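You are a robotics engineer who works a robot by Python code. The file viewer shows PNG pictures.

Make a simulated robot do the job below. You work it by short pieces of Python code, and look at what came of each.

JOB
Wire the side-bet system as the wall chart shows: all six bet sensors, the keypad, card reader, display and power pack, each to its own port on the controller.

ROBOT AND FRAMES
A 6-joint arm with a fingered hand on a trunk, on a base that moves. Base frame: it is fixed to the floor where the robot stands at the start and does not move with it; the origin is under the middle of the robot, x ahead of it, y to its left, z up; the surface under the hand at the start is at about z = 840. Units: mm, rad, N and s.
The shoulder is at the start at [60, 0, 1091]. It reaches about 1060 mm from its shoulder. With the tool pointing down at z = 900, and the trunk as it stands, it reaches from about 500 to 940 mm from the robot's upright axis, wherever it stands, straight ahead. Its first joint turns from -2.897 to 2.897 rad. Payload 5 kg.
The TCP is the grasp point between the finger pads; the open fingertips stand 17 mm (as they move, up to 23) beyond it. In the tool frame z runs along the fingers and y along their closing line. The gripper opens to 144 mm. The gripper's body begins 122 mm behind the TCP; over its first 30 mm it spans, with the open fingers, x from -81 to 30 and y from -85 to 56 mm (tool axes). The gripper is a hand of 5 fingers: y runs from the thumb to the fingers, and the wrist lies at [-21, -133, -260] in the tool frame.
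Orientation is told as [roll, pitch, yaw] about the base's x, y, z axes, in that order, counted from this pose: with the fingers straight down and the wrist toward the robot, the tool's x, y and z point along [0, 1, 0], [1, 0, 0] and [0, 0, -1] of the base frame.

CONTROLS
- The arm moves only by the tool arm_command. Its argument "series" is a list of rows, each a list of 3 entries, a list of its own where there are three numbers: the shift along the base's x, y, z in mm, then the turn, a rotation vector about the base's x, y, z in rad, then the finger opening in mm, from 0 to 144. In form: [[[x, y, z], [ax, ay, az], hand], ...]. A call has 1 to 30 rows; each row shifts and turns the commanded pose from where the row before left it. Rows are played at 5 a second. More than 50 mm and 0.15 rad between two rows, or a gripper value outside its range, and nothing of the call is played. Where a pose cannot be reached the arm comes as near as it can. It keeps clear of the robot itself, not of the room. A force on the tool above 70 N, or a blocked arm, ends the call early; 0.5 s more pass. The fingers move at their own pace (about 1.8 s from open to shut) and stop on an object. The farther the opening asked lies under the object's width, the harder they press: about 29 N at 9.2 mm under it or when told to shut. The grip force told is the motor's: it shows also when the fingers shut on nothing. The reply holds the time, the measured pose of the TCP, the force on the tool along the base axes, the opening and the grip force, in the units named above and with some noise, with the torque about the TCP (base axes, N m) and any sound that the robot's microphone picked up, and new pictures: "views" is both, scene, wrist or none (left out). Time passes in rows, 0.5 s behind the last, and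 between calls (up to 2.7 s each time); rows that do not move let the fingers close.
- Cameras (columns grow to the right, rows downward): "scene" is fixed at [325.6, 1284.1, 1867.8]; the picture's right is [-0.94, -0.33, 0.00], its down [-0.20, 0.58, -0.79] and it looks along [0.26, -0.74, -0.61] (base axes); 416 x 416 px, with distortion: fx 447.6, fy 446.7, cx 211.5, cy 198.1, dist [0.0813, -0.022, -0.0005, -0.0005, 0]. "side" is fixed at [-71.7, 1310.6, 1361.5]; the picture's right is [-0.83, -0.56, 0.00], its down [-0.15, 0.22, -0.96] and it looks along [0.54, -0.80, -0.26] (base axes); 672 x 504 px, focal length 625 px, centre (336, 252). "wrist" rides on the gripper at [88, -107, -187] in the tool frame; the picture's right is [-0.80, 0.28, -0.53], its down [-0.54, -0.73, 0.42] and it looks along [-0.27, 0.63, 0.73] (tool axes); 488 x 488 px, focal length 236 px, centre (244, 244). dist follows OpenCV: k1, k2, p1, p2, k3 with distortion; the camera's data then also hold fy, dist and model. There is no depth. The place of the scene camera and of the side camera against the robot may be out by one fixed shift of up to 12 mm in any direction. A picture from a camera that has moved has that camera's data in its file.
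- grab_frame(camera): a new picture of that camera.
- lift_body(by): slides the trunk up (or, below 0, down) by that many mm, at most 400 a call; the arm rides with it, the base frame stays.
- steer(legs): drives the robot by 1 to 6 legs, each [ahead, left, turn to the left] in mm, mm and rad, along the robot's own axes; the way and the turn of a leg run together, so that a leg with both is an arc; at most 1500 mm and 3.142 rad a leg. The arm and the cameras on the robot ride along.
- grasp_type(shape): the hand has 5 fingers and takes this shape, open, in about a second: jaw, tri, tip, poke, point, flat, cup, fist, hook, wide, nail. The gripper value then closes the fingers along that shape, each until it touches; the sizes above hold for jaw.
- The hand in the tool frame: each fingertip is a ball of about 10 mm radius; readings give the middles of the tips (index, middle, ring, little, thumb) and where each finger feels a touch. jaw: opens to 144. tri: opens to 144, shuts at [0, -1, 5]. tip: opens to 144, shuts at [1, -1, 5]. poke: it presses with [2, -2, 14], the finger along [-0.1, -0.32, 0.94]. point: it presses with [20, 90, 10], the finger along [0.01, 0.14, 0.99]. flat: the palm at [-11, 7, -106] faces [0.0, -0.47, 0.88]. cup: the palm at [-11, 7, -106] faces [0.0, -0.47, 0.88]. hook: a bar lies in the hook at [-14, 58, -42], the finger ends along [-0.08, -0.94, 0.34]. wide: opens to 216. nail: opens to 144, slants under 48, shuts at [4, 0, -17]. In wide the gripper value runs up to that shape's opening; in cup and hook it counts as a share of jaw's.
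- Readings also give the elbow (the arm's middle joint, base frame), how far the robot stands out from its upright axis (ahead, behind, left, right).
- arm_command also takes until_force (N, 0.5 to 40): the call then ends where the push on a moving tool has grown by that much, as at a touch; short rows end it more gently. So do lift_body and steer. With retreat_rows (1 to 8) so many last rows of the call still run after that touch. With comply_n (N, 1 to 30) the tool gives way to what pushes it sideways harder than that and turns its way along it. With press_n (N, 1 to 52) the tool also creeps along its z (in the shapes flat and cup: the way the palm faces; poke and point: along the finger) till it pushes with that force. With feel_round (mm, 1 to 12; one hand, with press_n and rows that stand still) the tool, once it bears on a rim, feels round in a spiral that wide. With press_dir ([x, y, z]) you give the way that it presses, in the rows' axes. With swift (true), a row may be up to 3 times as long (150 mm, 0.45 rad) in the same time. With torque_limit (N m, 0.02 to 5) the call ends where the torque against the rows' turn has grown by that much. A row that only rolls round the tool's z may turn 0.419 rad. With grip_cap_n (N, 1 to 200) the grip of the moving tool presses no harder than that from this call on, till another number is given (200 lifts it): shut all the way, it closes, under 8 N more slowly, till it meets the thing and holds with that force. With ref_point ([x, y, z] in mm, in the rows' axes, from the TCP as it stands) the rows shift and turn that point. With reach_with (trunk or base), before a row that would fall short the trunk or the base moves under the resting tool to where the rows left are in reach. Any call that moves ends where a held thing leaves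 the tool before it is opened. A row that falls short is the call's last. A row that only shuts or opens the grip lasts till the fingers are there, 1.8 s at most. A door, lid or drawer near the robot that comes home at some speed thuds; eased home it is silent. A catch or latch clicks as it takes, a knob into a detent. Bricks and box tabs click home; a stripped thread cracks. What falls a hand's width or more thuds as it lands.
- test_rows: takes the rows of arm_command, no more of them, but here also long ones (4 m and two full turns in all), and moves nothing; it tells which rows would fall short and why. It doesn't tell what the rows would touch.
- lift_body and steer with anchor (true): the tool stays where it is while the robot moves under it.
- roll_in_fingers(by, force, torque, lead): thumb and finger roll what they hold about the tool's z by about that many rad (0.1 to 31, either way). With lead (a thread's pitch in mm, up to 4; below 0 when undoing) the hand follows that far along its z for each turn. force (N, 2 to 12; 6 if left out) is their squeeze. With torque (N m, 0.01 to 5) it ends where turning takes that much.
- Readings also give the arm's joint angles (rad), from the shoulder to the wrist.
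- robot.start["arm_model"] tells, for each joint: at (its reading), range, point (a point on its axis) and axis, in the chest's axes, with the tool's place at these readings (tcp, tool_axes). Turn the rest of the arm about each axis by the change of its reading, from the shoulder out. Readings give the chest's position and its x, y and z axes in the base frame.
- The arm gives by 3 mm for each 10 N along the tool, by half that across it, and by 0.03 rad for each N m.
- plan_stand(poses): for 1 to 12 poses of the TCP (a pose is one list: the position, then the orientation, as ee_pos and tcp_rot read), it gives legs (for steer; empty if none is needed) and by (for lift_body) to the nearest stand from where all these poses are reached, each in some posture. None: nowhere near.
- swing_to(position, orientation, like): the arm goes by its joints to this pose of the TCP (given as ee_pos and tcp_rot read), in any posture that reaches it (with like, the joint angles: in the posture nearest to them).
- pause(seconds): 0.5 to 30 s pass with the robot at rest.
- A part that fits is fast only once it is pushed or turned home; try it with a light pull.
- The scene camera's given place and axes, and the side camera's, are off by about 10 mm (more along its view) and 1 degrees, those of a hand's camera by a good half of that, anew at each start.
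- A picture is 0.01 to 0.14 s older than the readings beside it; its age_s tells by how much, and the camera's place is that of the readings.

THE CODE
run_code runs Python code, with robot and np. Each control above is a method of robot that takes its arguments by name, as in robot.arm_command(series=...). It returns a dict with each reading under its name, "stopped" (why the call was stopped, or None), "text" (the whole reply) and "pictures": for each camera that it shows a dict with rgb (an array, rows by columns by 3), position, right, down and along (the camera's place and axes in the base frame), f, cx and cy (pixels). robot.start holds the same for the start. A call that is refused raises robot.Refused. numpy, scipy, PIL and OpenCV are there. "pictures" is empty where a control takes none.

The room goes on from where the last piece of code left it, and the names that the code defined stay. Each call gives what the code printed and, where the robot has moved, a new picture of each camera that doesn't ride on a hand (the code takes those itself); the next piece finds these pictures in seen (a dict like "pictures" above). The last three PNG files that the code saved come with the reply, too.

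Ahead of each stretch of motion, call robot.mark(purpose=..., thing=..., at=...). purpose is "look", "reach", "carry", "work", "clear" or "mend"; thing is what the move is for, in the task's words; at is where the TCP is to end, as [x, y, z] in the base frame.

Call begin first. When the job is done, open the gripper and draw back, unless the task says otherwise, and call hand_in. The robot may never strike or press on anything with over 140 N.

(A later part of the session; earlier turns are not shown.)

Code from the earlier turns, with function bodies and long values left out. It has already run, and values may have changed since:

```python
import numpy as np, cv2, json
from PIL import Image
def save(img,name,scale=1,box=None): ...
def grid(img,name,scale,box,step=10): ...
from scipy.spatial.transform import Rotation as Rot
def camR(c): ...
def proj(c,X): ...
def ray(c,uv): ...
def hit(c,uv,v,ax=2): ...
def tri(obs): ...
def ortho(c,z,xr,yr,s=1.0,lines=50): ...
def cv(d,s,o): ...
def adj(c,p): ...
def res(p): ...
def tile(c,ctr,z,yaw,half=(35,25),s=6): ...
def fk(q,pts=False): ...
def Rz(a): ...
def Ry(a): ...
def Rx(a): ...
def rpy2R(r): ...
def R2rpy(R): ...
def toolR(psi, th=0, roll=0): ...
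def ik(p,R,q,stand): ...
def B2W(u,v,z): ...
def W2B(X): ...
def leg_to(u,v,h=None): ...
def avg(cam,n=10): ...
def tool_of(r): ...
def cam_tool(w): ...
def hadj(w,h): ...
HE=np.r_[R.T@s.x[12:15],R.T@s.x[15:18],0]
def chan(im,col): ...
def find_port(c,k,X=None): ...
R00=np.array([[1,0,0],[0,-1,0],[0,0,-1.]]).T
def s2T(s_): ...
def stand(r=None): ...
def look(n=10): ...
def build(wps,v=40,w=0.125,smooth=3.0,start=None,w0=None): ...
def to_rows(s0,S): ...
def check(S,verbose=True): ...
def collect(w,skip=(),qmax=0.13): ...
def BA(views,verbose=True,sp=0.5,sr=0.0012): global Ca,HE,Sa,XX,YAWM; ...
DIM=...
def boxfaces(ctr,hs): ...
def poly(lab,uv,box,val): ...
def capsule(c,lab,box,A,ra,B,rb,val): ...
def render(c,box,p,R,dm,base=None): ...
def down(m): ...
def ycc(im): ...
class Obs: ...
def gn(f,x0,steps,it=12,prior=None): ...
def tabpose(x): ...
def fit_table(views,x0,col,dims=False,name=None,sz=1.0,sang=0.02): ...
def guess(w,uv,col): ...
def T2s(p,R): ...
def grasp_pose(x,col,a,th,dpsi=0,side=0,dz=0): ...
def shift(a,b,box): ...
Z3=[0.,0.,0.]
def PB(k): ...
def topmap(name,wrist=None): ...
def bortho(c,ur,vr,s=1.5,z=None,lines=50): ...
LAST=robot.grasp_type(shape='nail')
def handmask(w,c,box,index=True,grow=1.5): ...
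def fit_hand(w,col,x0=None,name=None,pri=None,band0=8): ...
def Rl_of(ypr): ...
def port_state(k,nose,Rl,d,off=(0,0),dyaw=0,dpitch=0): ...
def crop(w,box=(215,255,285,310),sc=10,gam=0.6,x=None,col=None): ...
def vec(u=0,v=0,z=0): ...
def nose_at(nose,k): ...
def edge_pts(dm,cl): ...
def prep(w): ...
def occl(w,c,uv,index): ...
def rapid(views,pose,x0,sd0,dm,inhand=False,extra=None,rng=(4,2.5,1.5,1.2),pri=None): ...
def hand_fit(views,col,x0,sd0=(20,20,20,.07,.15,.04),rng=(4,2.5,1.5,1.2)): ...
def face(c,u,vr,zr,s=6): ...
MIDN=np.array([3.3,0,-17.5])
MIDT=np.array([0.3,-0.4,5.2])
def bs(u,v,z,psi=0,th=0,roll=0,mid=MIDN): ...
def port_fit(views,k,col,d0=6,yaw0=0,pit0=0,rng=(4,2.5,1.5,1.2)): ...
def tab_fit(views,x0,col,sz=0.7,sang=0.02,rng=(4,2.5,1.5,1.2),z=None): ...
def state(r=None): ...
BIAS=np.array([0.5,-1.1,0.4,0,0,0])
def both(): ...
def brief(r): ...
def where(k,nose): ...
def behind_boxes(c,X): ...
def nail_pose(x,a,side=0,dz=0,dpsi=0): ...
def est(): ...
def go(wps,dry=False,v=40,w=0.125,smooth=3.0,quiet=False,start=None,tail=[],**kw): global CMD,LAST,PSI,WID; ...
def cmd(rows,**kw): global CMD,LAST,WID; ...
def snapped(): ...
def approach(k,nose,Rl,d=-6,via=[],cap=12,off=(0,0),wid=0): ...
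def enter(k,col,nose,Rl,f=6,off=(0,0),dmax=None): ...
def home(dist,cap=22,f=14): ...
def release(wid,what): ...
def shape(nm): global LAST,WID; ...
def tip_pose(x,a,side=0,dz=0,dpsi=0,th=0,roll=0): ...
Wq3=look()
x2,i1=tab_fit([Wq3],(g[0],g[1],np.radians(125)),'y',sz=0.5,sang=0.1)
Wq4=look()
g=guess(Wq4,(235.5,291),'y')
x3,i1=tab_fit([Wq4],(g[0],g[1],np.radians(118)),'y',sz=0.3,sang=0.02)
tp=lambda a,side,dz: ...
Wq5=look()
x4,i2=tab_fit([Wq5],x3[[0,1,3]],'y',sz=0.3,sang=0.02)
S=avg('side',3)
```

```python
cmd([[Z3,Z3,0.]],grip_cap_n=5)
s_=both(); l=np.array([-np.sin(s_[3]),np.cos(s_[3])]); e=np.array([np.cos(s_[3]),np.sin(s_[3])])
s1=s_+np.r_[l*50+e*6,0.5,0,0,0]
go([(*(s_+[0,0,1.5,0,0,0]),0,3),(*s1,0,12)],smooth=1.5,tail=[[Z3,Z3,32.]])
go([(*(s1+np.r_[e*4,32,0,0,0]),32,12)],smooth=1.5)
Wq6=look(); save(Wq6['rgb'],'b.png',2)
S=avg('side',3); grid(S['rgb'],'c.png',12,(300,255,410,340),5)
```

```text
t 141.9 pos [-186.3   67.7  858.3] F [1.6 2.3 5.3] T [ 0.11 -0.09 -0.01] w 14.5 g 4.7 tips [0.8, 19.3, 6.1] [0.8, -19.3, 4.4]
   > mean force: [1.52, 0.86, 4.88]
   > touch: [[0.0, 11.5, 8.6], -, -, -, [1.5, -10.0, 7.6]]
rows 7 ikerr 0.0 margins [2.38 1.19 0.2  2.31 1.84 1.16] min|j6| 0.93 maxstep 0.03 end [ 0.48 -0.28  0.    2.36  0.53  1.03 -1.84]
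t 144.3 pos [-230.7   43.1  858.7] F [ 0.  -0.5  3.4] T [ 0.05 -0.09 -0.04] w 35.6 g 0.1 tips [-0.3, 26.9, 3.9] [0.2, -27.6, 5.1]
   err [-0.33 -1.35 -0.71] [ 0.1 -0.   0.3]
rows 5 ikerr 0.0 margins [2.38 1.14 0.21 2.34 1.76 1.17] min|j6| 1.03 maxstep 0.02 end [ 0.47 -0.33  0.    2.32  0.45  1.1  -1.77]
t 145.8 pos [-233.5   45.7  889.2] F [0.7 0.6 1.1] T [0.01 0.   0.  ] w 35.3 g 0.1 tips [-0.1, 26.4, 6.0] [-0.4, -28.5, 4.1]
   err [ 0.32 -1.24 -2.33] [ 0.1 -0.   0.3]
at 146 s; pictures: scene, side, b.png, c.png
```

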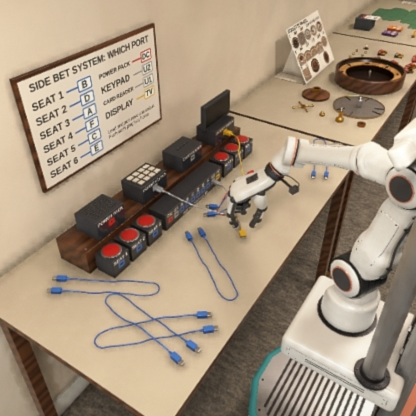

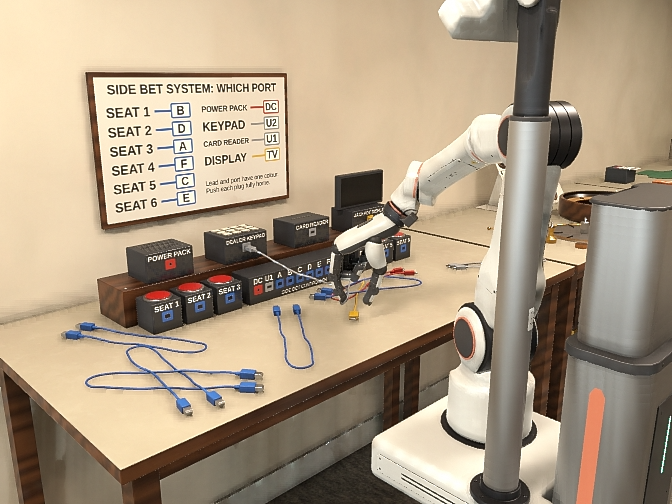

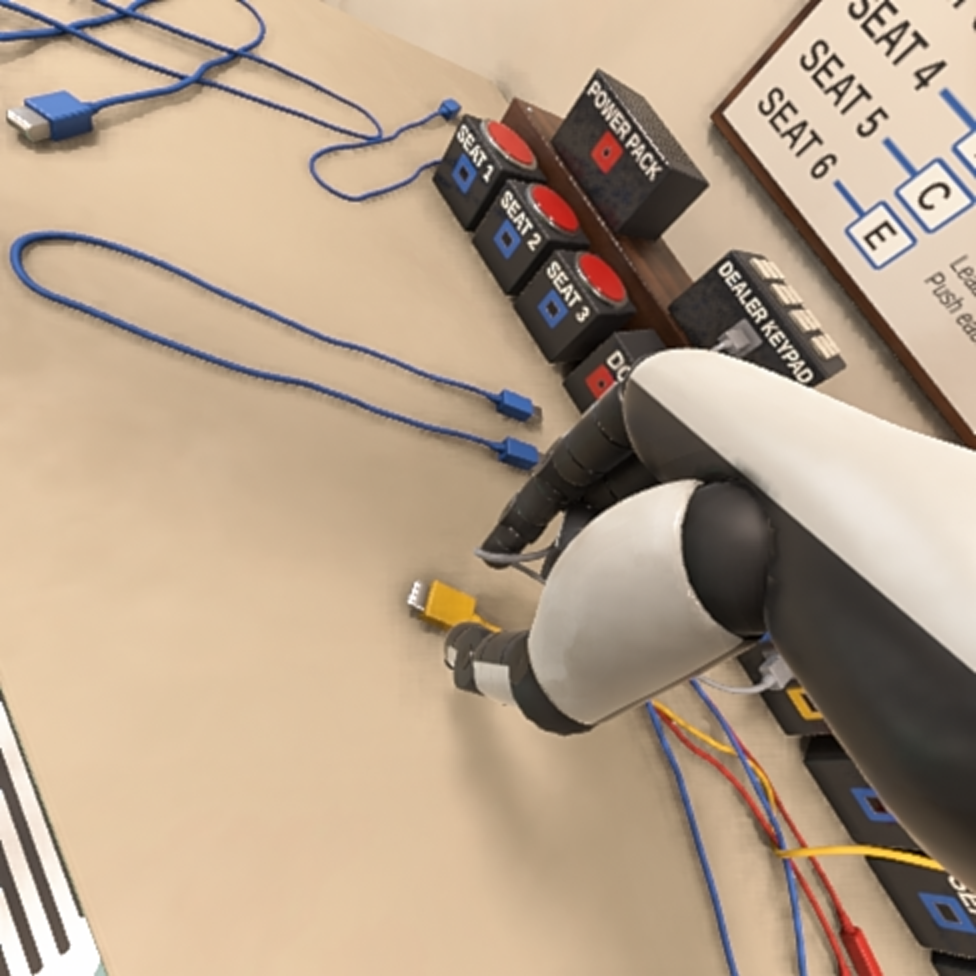

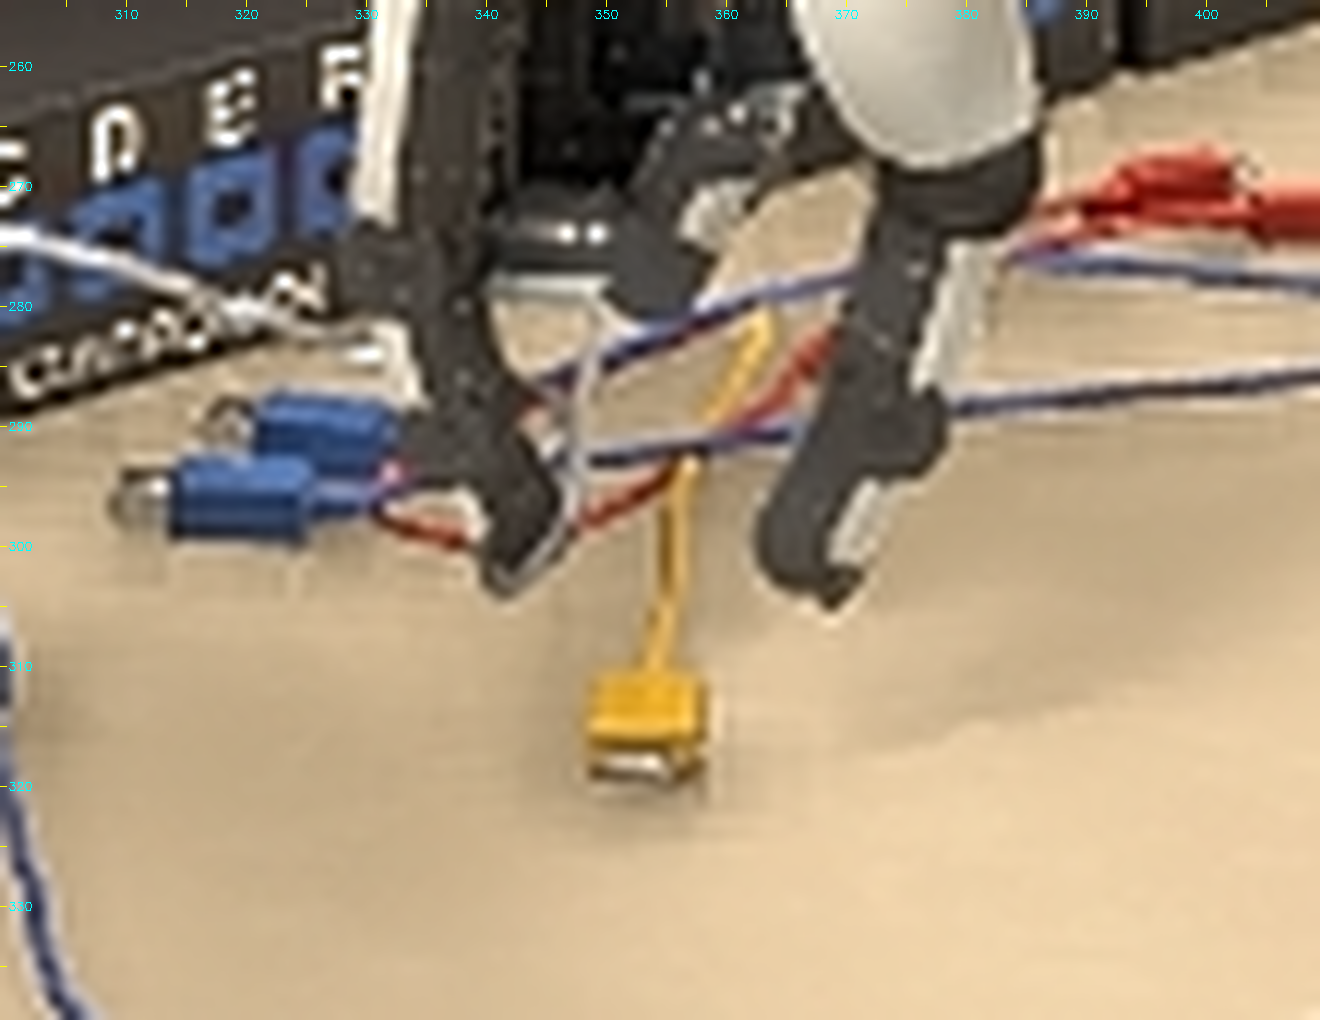

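```python
robot.mark(purpose='mend',thing='grey lead loop caught on the index finger',at=[float(x) for x in B2W(-185,0,930)])
g=guess(Wq6,(225,302),'y'); xYa,i1=tab_fit([Wq6],(g[0],g[1],np.radians(125)),'y',sz=0.3)
s_=est()
go([(-185,10,875,s_[3],0,0,35,18),(-178,-5,900,s_[3],0,0,35,14),(-185,0,935,s_[3],0,0,35,18)],smooth=2)
Wq7=look(); save(Wq7['rgb'],'b.png',2)
S=avg('side',3); grid(S['rgb'],'c.png',12,(300,240,410,340),5)
```

```text
y table [-231.02   49.23  847.09] psi 131.1 p/r [ 1.  -0.6] sd [0.24 0.16 0.3 ] c 0.2 100
rows 10 ikerr 0.0 margins [2.35 1.15 0.25 2.41 1.63 1.21] min|j6| 1.07 maxstep 0.06 end [ 0.51 -0.17  0.    2.06  0.34  1.23 -1.74]
t 148.1 pos [-186.6   -0.7  935. ] F [-1.  -0.2  0.1] T [-0.02  0.01 -0.04] w 34.8 g 0.0 tips [1.1, 26.8, 5.2] [-0.1, -29.2, 3.8]
   err [-0.61 -1.1  -0.61] [ 0.1 -0.2  0.1]
at 148 s; pictures: scene, side, b.png, c.png
```

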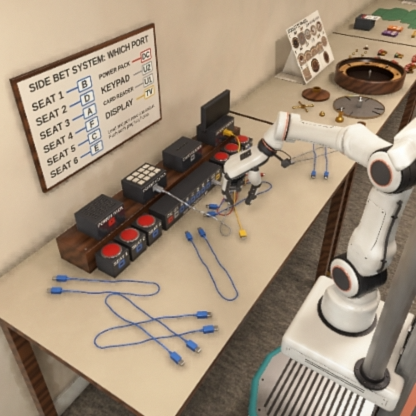

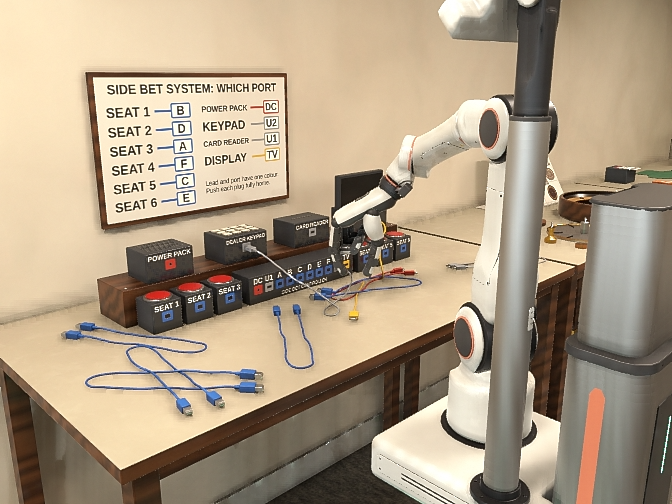

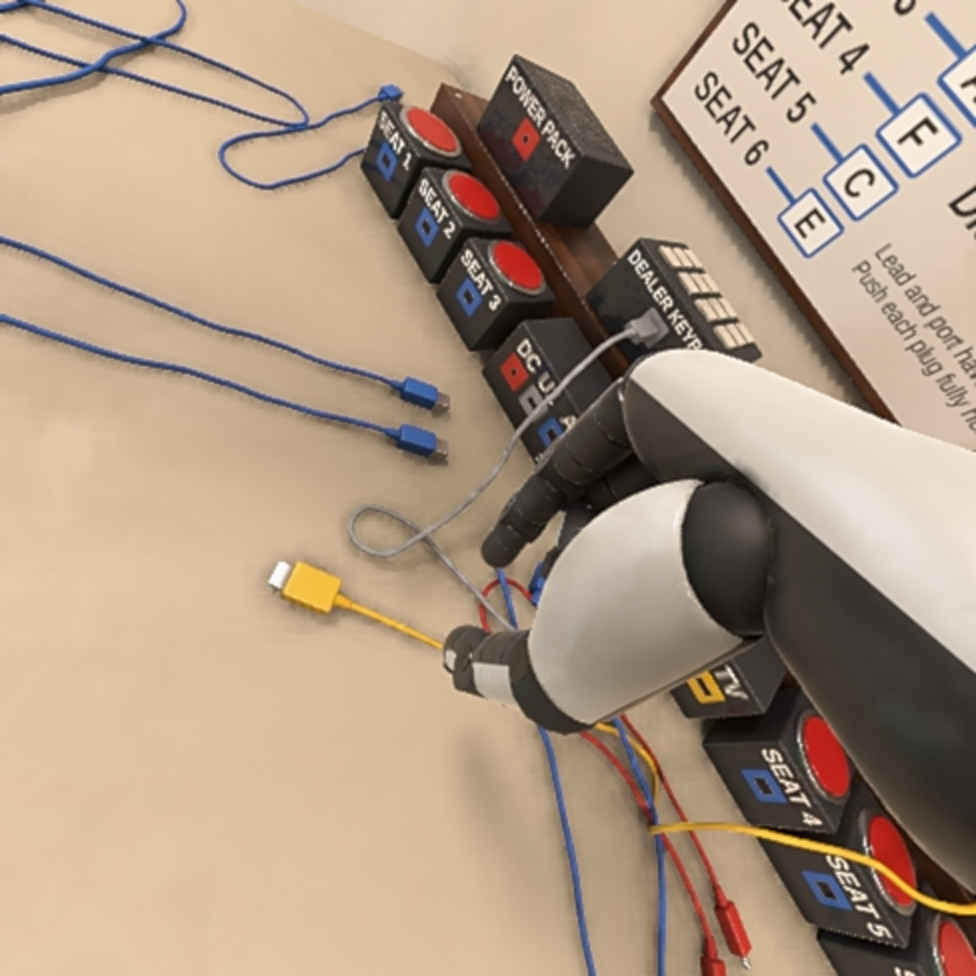

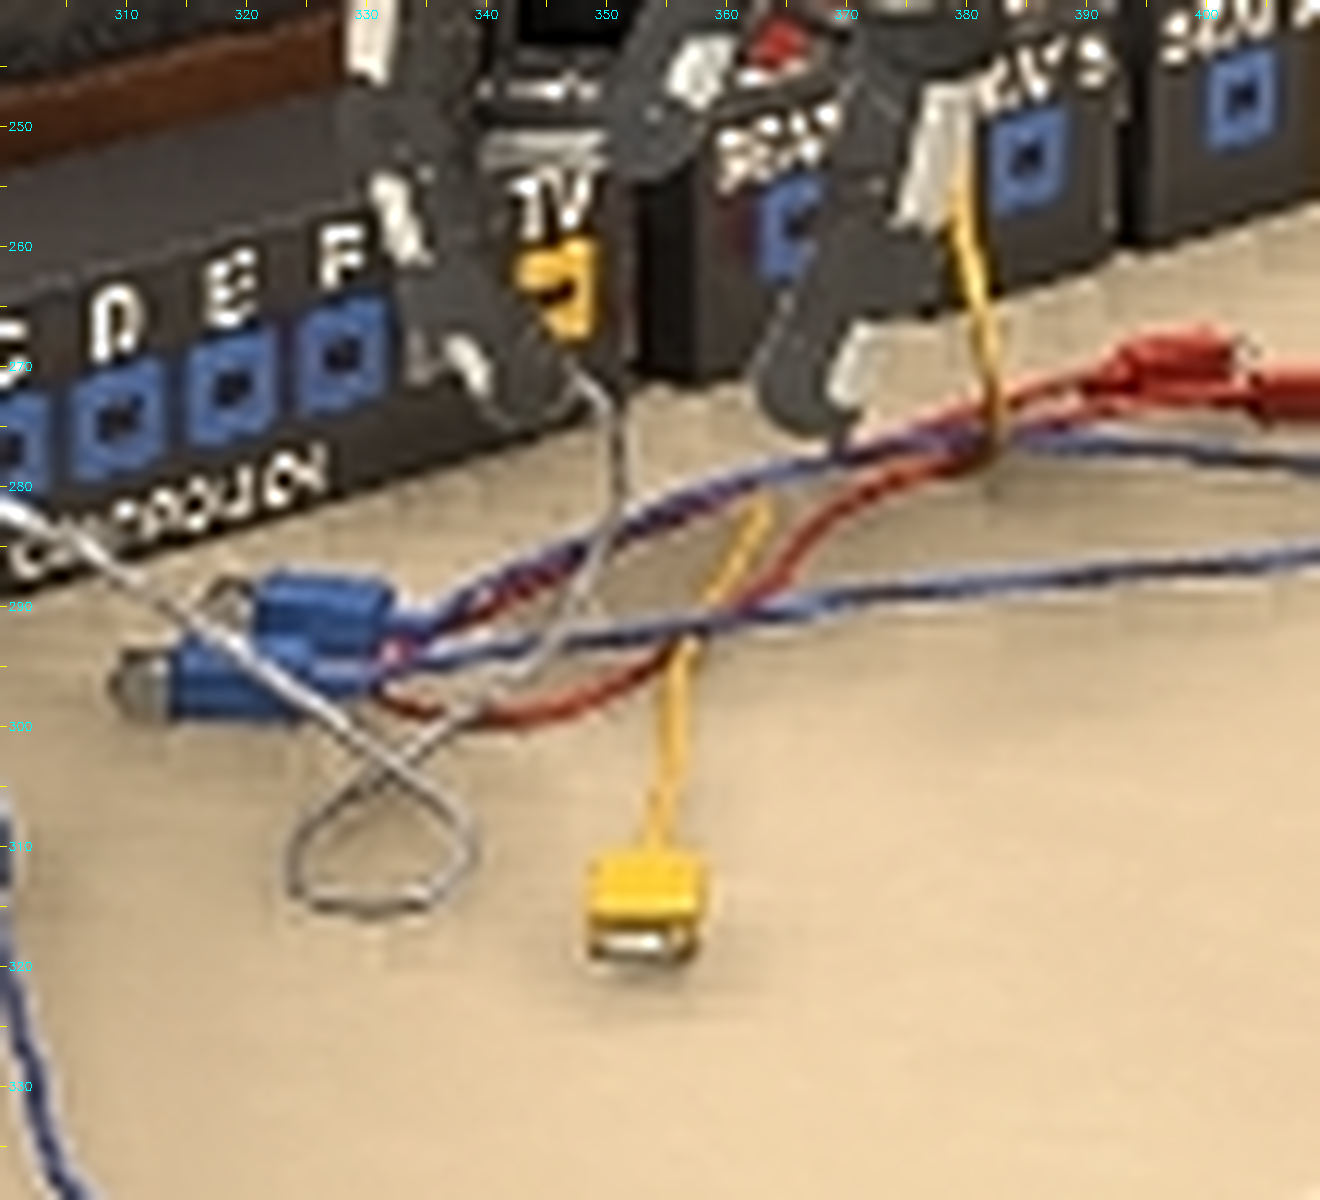

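```python
import inspect
c_,s_=topmap('')
save(bortho(s_,(-420,200),(-520,620),s=1.2),'a.png')
save(bortho(c_,(-420,200),(-520,620),s=1.2),'b.png')
w=look(); save(w['rgb'],'c.png',2)
print(both(), LAST['text'])
```

```text
[-185.61   -1.1   934.39    2.18   -0.      0.  ] time: 148.1
ee_pos: [656.2, 136.3, 935.0]
tcp_rot: [-0.004, 0.002, 0.397]
wrist_force: [-1.0, 0.0, 0.1]
torque: [-0.02, 0.01, -0.04]
gripper_width: 34.8
grip_force: 0.0
shape: tip
fingertips: [[1.1, 26.8, 5.2], [-14.1, -5.7, -66.8], [-34.9, -10.2, -78.2], [-52.2, -11.3, -87.9], [-0.1, -29.2, 3.8]]
joint angles: [0.508, -0.173, 0.0, 2.065, 0.335, 1.225, -1.745]
elbow: [238.0, 329.7, 1288.5]
joints allow a turn about the tool's z of: [0.698, -1.222]
trunk travel left (down, up): [-341.0, 249.0]
robot x, y, heading: [195.0, 327.8, -0.214]
stands out: [566.0, 319.0, 319.0, 319.0]
chest position: [198.3, 330.3, 932.2]
chest axes: [[0.9774, -0.2116, -0.0004], [0.2116, 0.9774, -0.0001], [0.0004, 0.0, 1.0]]
at 148 s; pictures: a.png, b.png, c.png
```

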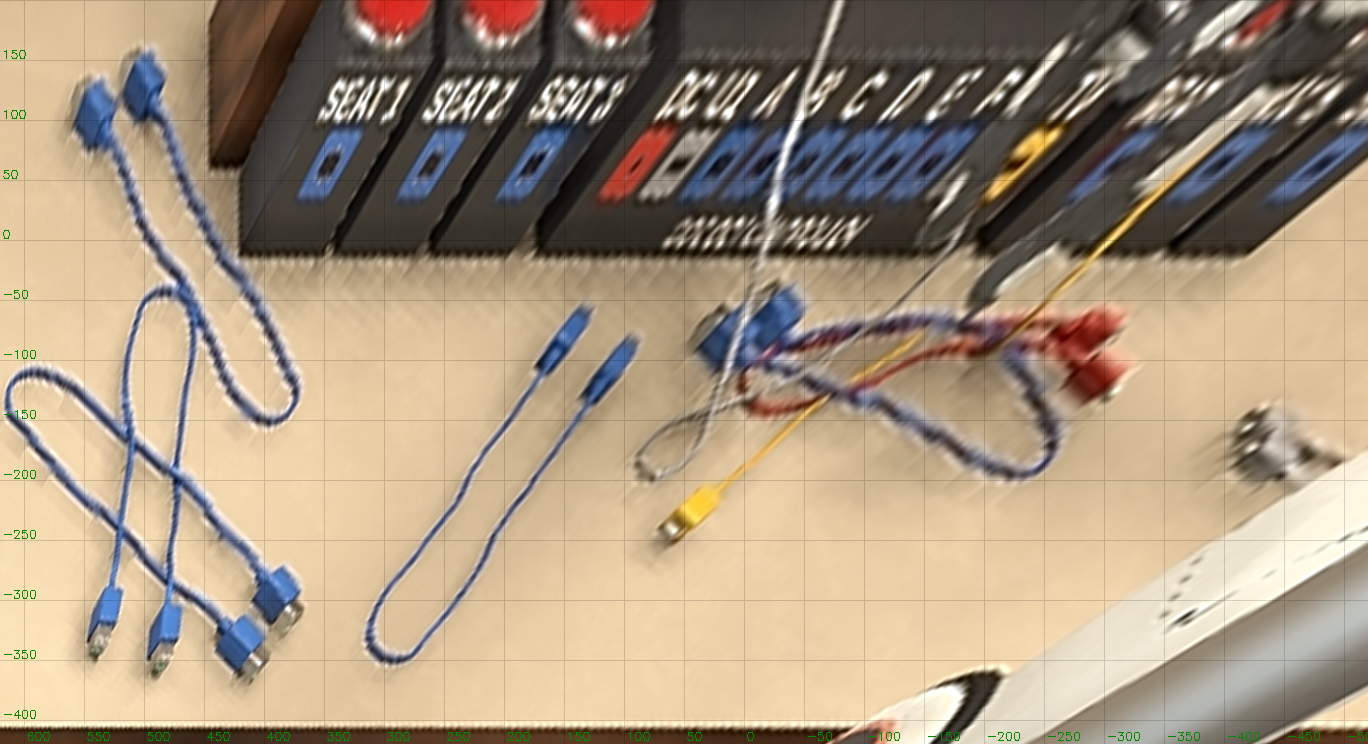

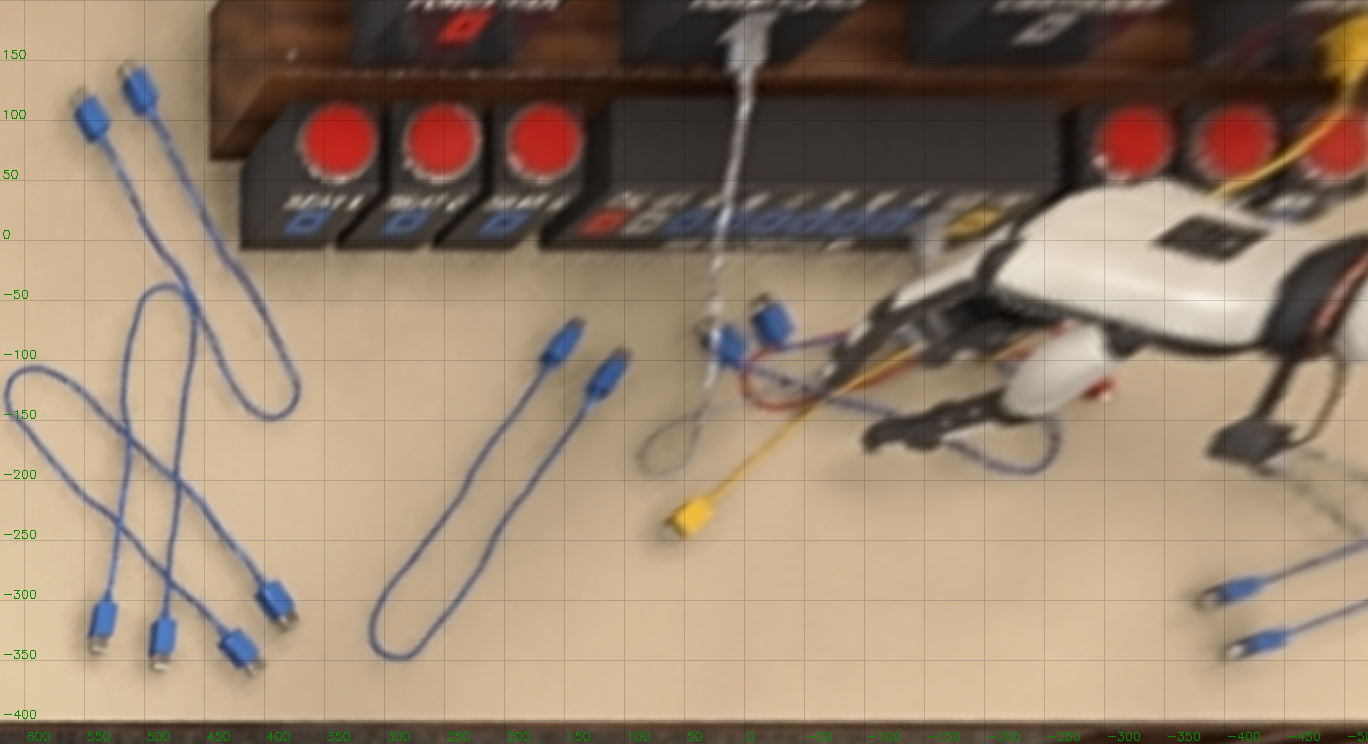

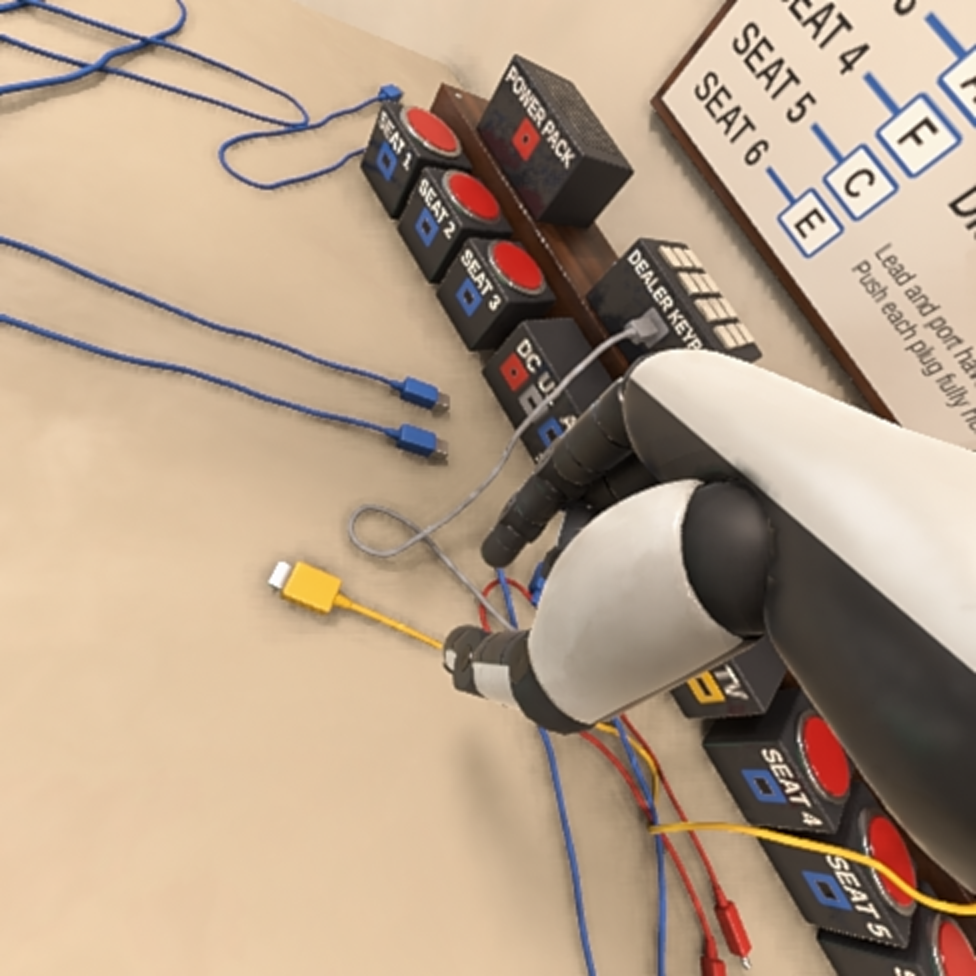

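```python
g=guess(w,(156,293),'y'); print(g)
xYa,im=tab_fit([w],(g[0],g[1],np.radians(131)),'y',sz=0.3); save(im,'a.png')
t=tip_pose(xYa,5,0,2.7,0,0,-0.027); print(t, np.degrees(t[3:]))
print(MIDT,MIDN,DIM, HE, BIAS)
```

```text
[-229.84   49.17  848.  ]
y table [-230.82   49.12  847.1 ] psi 130.3 p/r [-0.1 -0.3] sd [0.15 0.11 0.29] c 0.15 154
[-224.99   42.65  858.71    2.27    0.     -0.03] [130.32   0.    -1.55]
[ 0.3 -0.4  5.2] [  3.3   0.  -17.5] {'y': array([27. , 19.8, 10. ,  8.3, 13.8,  4.4]), 'b': array([26.8, 14.8, 12. , 12. , 11.7,  8. ]), 'g': array([26.8, 16. ,  7.8, 10. , 12. ,  4.5]), 'r': array([26.8, 11. , 10.2,  8.3,  4.6,  4.6])} [-1.35  0.52 -1.2   0.    0.01 -0.    0.  ] [ 0.5 -1.1  0.4  0.   0.   0. ]
at 148 s; pictures: a.png
```

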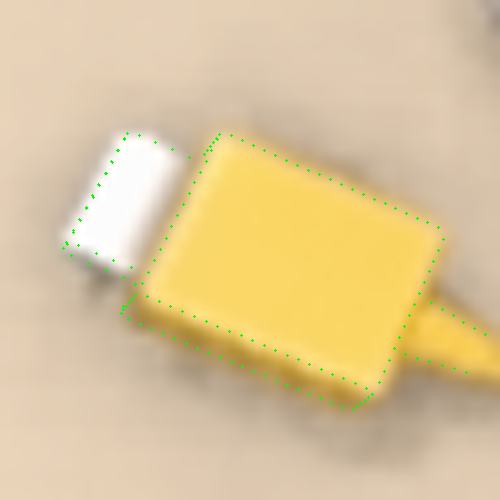

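```python
def tip_down(x,a,wid,what,via=[],side=0,dpsi=0,hover=24,v=40):
    t=tip_pose(x,a,side,3.0,dpsi,0,-0.027)
    robot.mark(purpose='reach',thing=what,at=[float(q) for q in B2W(*t[:3])])
    up=t.copy(); up[2]+=hover; lo=t.copy(); lo[2]+=0.5
    go(via+[(*up,wid,v),(*lo,wid,10)],smooth=2)
    return t
def hand_guess(x,w,col):
    """plug pose in the tool frame, from its table pose"""
    tp,tR=cam_tool(w); p,R=tabpose(x); Rl=tR.T@R
    e=Rot.from_matrix(R00@Rl).as_euler('ZYX'); return np.r_[tR.T@(p-tp),e]
t=tip_down(xYa,4.5,33,'yellow plug for the TV port')
w=look(); x1,im=tab_fit([w],xYa[[0,1,3]],'y',sz=0.3)
print(hand_guess(x1,w,'y'), LAST['fingertips'])
save(np.hstack([im,cv2.resize(crop(w,(205,240,305,340),5),(500,500))]),'a.png')
```

```text
rows 7 ikerr 0.0 margins [2.36 1.23 0.25 2.36 1.64 1.06] min|j6| 1.1 maxstep 0.08 end [ 0.49 -0.22  0.    2.31  0.5   1.1  -1.94]
t 149.8 pos [-225.5   42.3  859.2] F [ 0.6 -0.2 -0.4] T [-0.04 -0.03 -0.01] w 33.5 g 0.0 tips [-0.1, 26.9, 6.1] [-0.1, -27.7, 4.7]
   err [-0.21 -0.54  0.01] [-0.1  0.   0.1]
y table [-231.16   48.38  847.21] psi 131.0 p/r [ 0.9 -0.8] sd [0.24 0.13 0.29] c 0.22 128
[ 8.77 -1.23 12.22  0.01  0.02  0.01] [[-0.1, 26.9, 6.1], [-14.1, -5.7, -66.8], [-34.9, -10.2, -78.2], [-52.2, -11.3, -87.9], [-0.1, -27.7, 4.7]]
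at 150 s; pictures: scene, side, a.png
```

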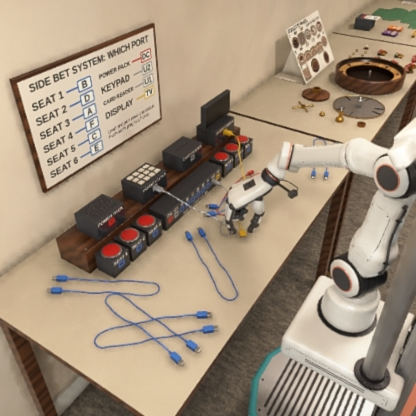

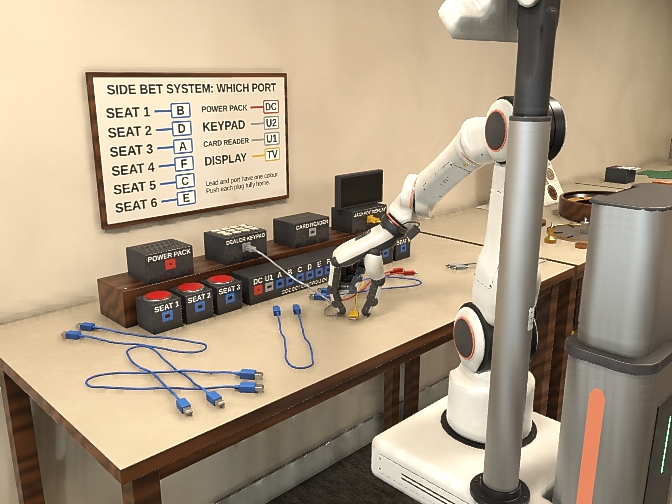

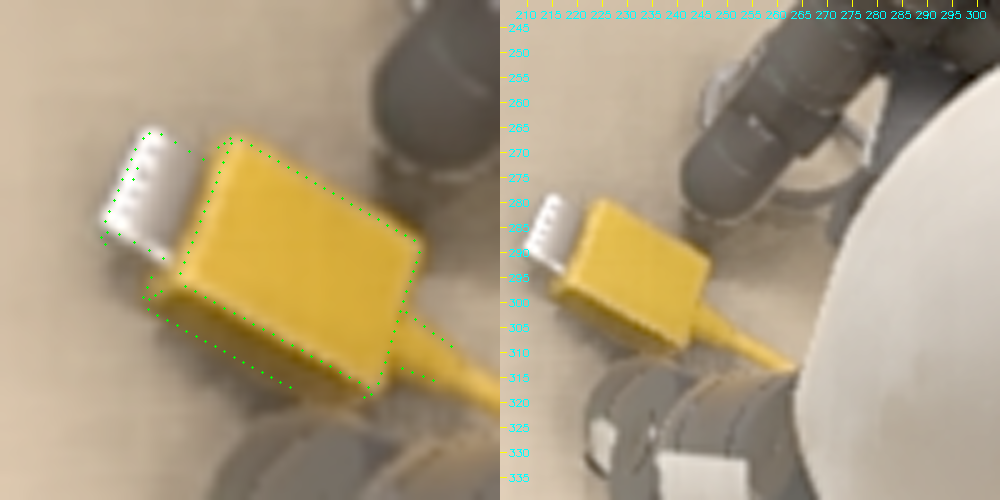

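```python
cmd([[Z3,Z3,33.]]*2+[[Z3,Z3,0.]]*2,press_n=5,grip_cap_n=9)
print(LAST['text'])
w=look(); x,nose,Rl,im=hand_fit([w],'y',hand_guess(x1,w,'y'))
save(np.hstack([im,cv2.resize(crop(w,(205,240,305,340),5),(500,500))]),'a.png'); print(both())
```

```text
t 152.1 pos [-226.7   42.9  858.2] F [-1.3 -1.1  4.9] T [-0.05  0.09  0.02] w 15.4 g 9.5 tips [1.5, 16.8, 5.7] [-0.4, -20.4, 3.3]
   > mean force: [-1.14, -0.78, 4.58]
   > touch: [[0.9, 8.8, 5.8], -, -, -, [1.6, -17.1, 10.4]]
time: 152.1
ee_pos: [626.1, 187.4, 858.2]
tcp_rot: [-0.003, -0.024, 0.491]
wrist_force: [-1.5, -0.8, 4.9]
mean force: [-1.14, -0.78, 4.58]
torque: [-0.03, 0.1, 0.02]
gripper_width: 15.4
grip_force: 9.5
shape: tip
fingertips: [[1.5, 16.8, 5.7], [-12.1, -4.9, -78.1], [-34.9, -9.5, -88.9], [-52.3, -9.4, -97.0], [-0.4, -20.4, 3.3]]
touch: [[0.9, 8.8, 5.8], -, -, -, [1.6, -17.1, 10.4]]
joint angles: [0.482, -0.225, 0.0, 2.314, 0.496, 1.096, -1.93]
elbow: [227.7, 346.5, 1284.3]
joints allow a turn about the tool's z of: [0.524, -1.222]
trunk travel left (down, up): [-341.0, 249.0]
robot x, y, heading: [195.0, 327.8, -0.214]
stands out: [529.0, 319.0, 319.0, 319.0]
chest position: [198.0, 330.4, 932.2]
chest axes: [[0.9774, -0.2116, -0.0001], [0.2116, 0.9774, -0.0001], [0.0001, 0.0001, 1.0]]
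inhand [ 8.83 -1.97 11.47] ypr [-0.7  6.4  4.8] sd [1.  1.8 2. ] nose [30.49 -1.7  13.88] c 0.21 97 idx [ -7.69 -18.38   6.5 ] thb [-10.3   18.84   5.53]
[-226.1    41.62  858.68    2.27   -0.     -0.02]
at 152 s; pictures: scene, side, a.png
```

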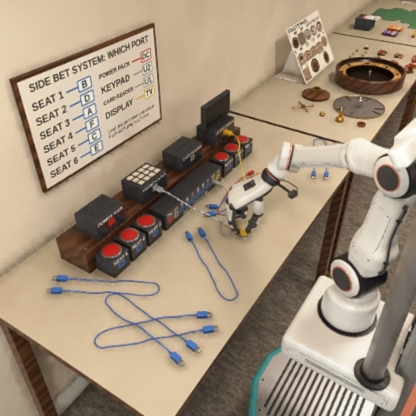

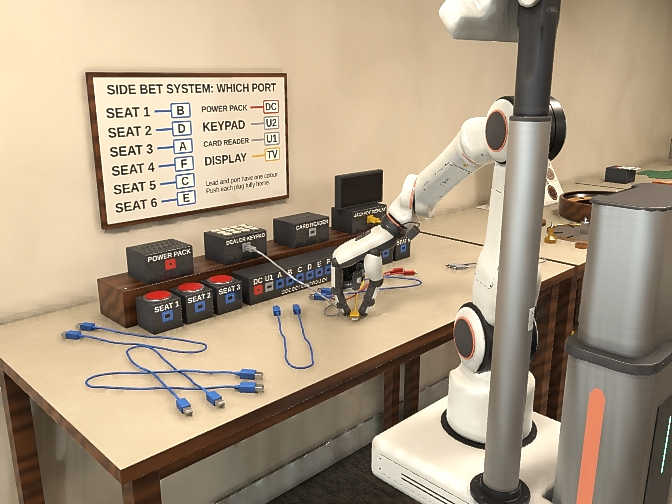

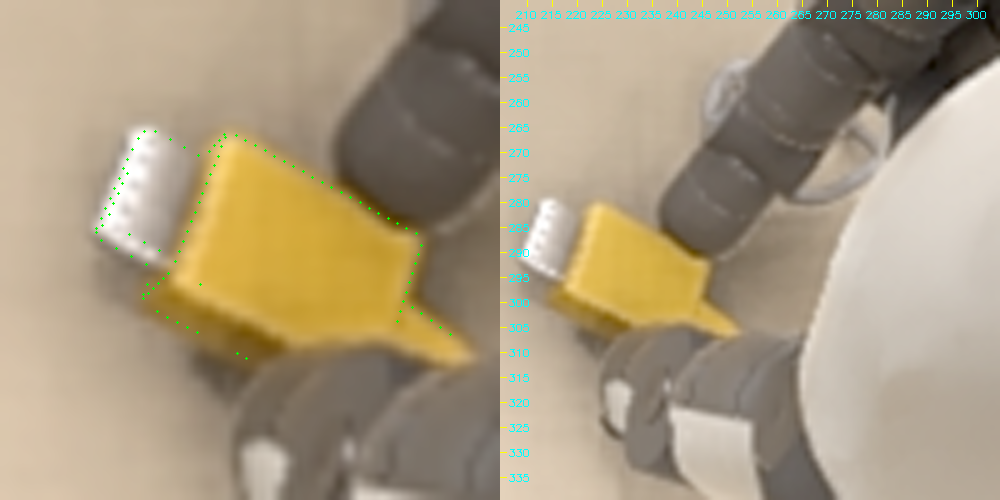

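```python
k='TV'
robot.mark(purpose='carry',thing='yellow plug to the TV port',at=[float(q) for q in B2W(*port_state(k,nose,Rl,-6)[:3])])
cmd([[vec(0,0,6),Z3,0.],[vec(0,0,8),Z3,0.],[vec(2,-2,8),Z3,0.]],grip_cap_n=10)
w=look(); x,nose,Rl,im=hand_fit([w],'y',x)
save(np.hstack([im,cv2.resize(crop(w,(205,240,305,340),5),(500,500))]),'a.png'); print(both())
```

```text
t 153.1 pos [-225.6   42.5  879. ] F [0.3 0.5 0.5] T [-0.01 -0.04  0.02] w 17.1 g 10.3 tips [1.3, 16.6, 5.2] [0.5, -20.4, 3.5]
   > touch: [[0.5, 9.7, 6.3], -, -, -, [0.1, -10.4, 6.0]]
inhand [ 9.24 -1.88 10.57] ypr [-0.   4.3  1.4] sd [1.1 2.  1.6] nose [30.98 -1.86 12.18] c 0.2 110 idx [ -8.3  -18.37   5.2 ] thb [-9.26 18.66  5.95]
[-224.76   41.29  879.27    2.27   -0.     -0.03]
at 153 s; pictures: scene, side, a.png
```

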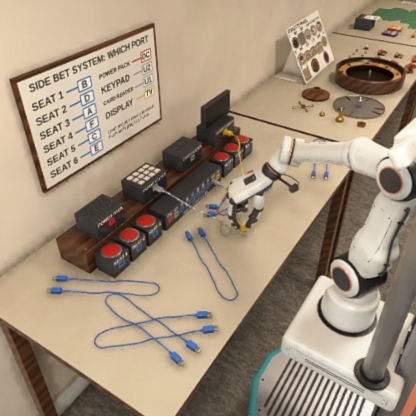

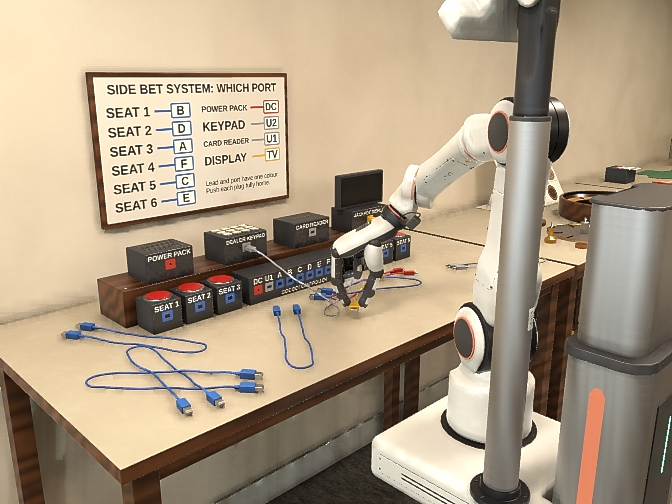

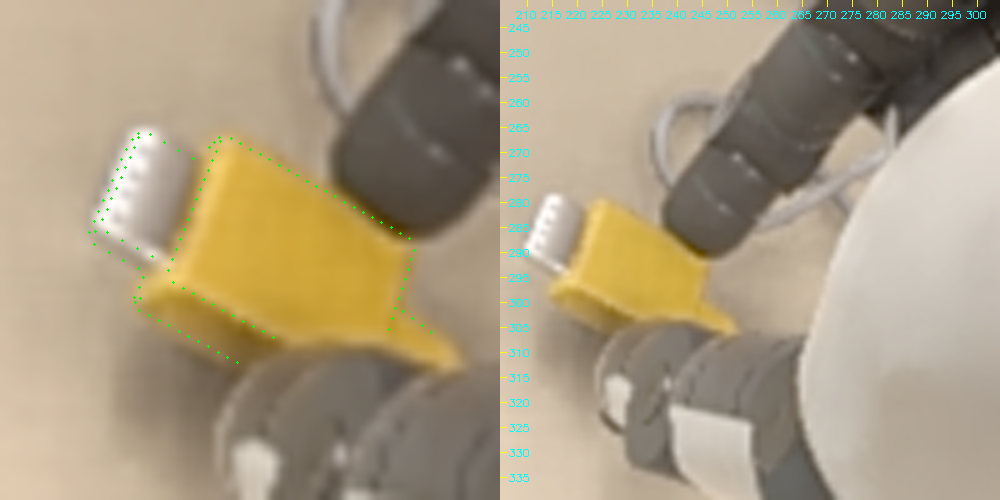

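```python
t=port_state('TV',nose,Rl,-45); print(t,np.degrees(t[3:]))
go([(-205,-30,892,np.radians(75),0,-0.02,0),(-140,-135,892,np.radians(15),0,-0.02,0),(t[0],t[1],t[2]+3,0,t[4]*.5,t[5],0,25)],w=0.11,grip_cap_n=12)
w=look(); x,nose,Rl,im=hand_fit([w],'y',x)
save(np.hstack([im,cv2.resize(crop(w,(185,220,325,360),4),(500,500))]),'a.png'); print(both())
save(w['rgb'],'b.png',2)
```

```text
[ -84.14 -154.58  885.36    0.      0.07   -0.02] [ 0.05  4.26 -1.37]
rows 24 ikerr 0.0 margins [2.37 1.07 0.19 1.76 1.56 1.11] min|j6| 0.58 maxstep 0.26 end [ 0.21  0.23  0.    1.74 -1.1   1.3   1.33]
t 158.4 pos [ -82.9 -155.1  887.8] F [0.4 0.1 0.1] T [-0.02  0.01  0.01] w 15.6 g 11.8 tips [2.1, 16.9, 5.5] [-0.1, -18.5, 3.8]
   > touch: [[1.8, 9.9, 6.3], -, -, -, [0.8, -11.0, 6.3]]
   err [ 1.49 -1.27 -0.51] [ 0.1  0.  -0. ]
inhand [ 9.03 -0.96 13.09] ypr [-0.6  6.2  3.1] sd [1.2 2.3 1.7] nose [30.7  -0.74 15.44] c 0.24 101 idx [ -7.54 -17.53   7.78] thb [-10.25  17.87   7.27]
[ -82.67 -155.88  887.87    0.      0.04   -0.02]
at 159 s; pictures: scene, side, a.png, b.png
```

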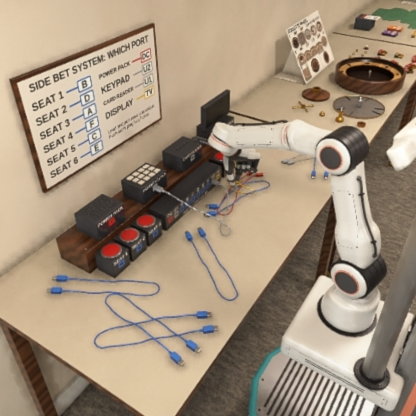

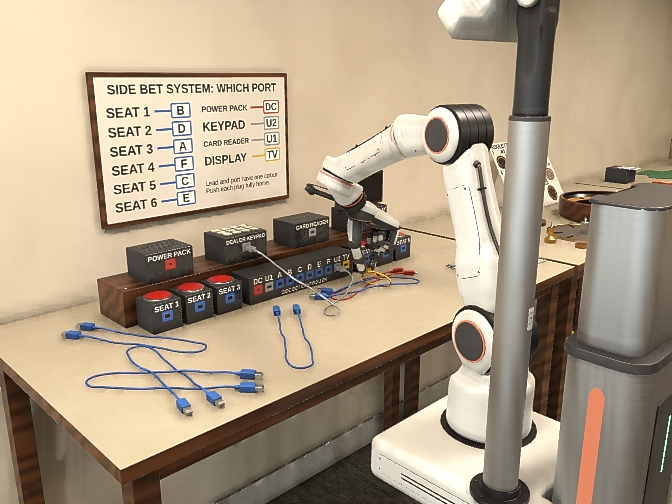

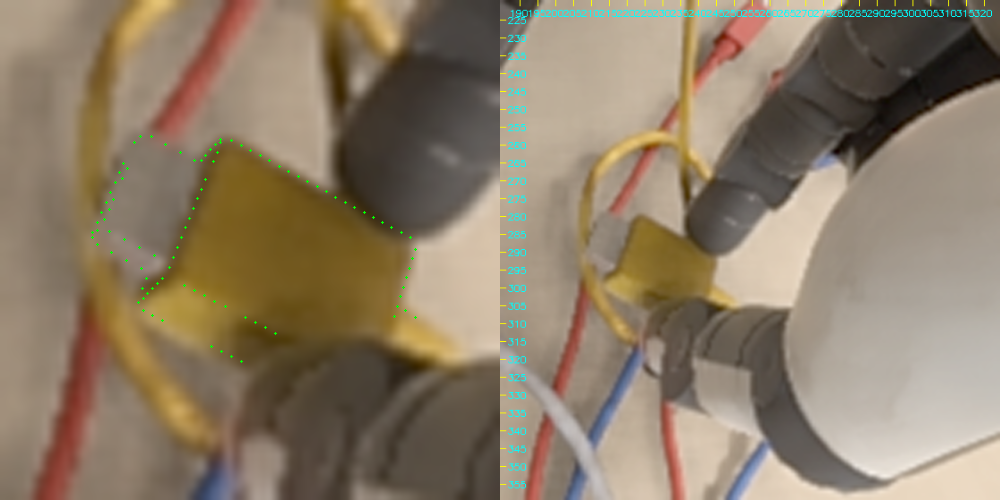

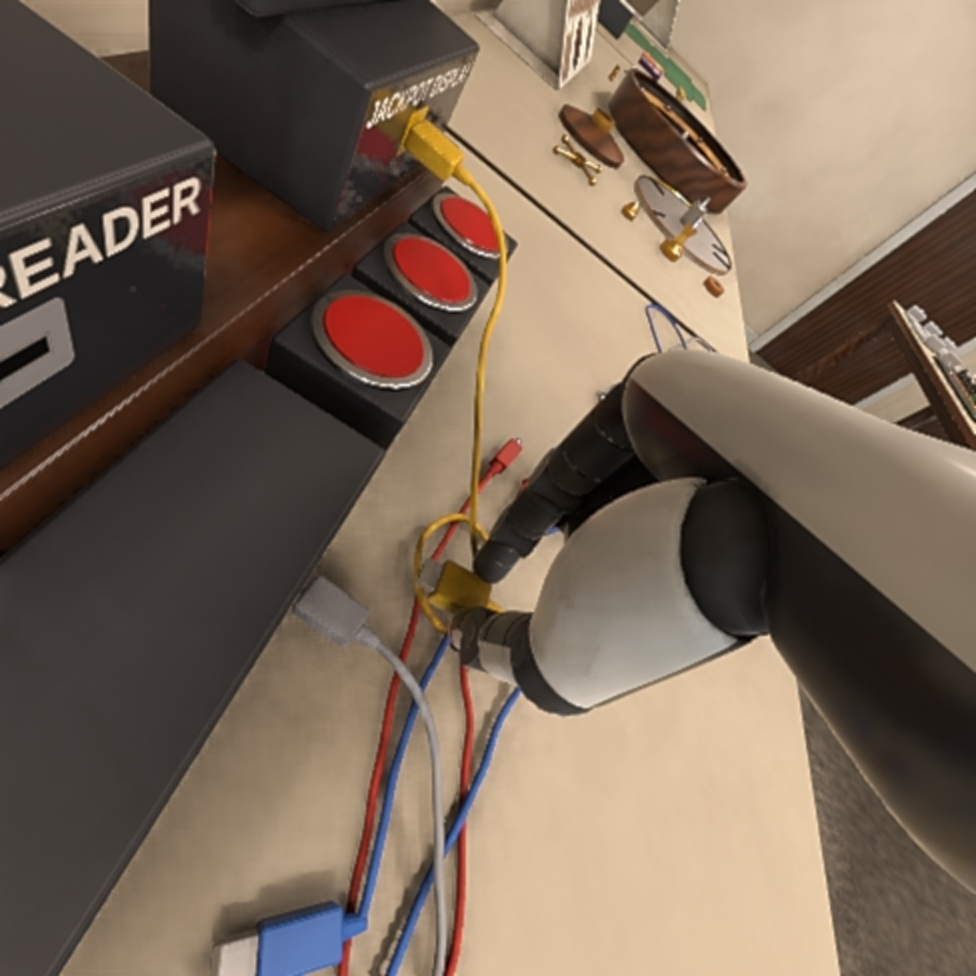

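```python
S=avg('side',10); save(S['rgb'],'a.png',8,(320,235,430,310))
w2=look(); x2,nose2,Rl2,im=hand_fit([w2],'y',x)
save(crop(w2,(195,250,275,330),12),'b.png')
for i in range(5):
    r=robot.grab_frame(camera='wrist')
print(r.keys())
```

```text
inhand [ 8.96 -0.73 13.4 ] ypr [-1.5  6.7  2.8] sd [1.1 2.  1.7] nose [30.61 -0.18 15.95] c 0.21 97 idx [ -7.29 -17.44   7.94] thb [-10.58  17.91   7.56]
dict_keys(['stopped', 'text', 'taken', 'pictures'])
at 159 s; pictures: a.png, b.png
```

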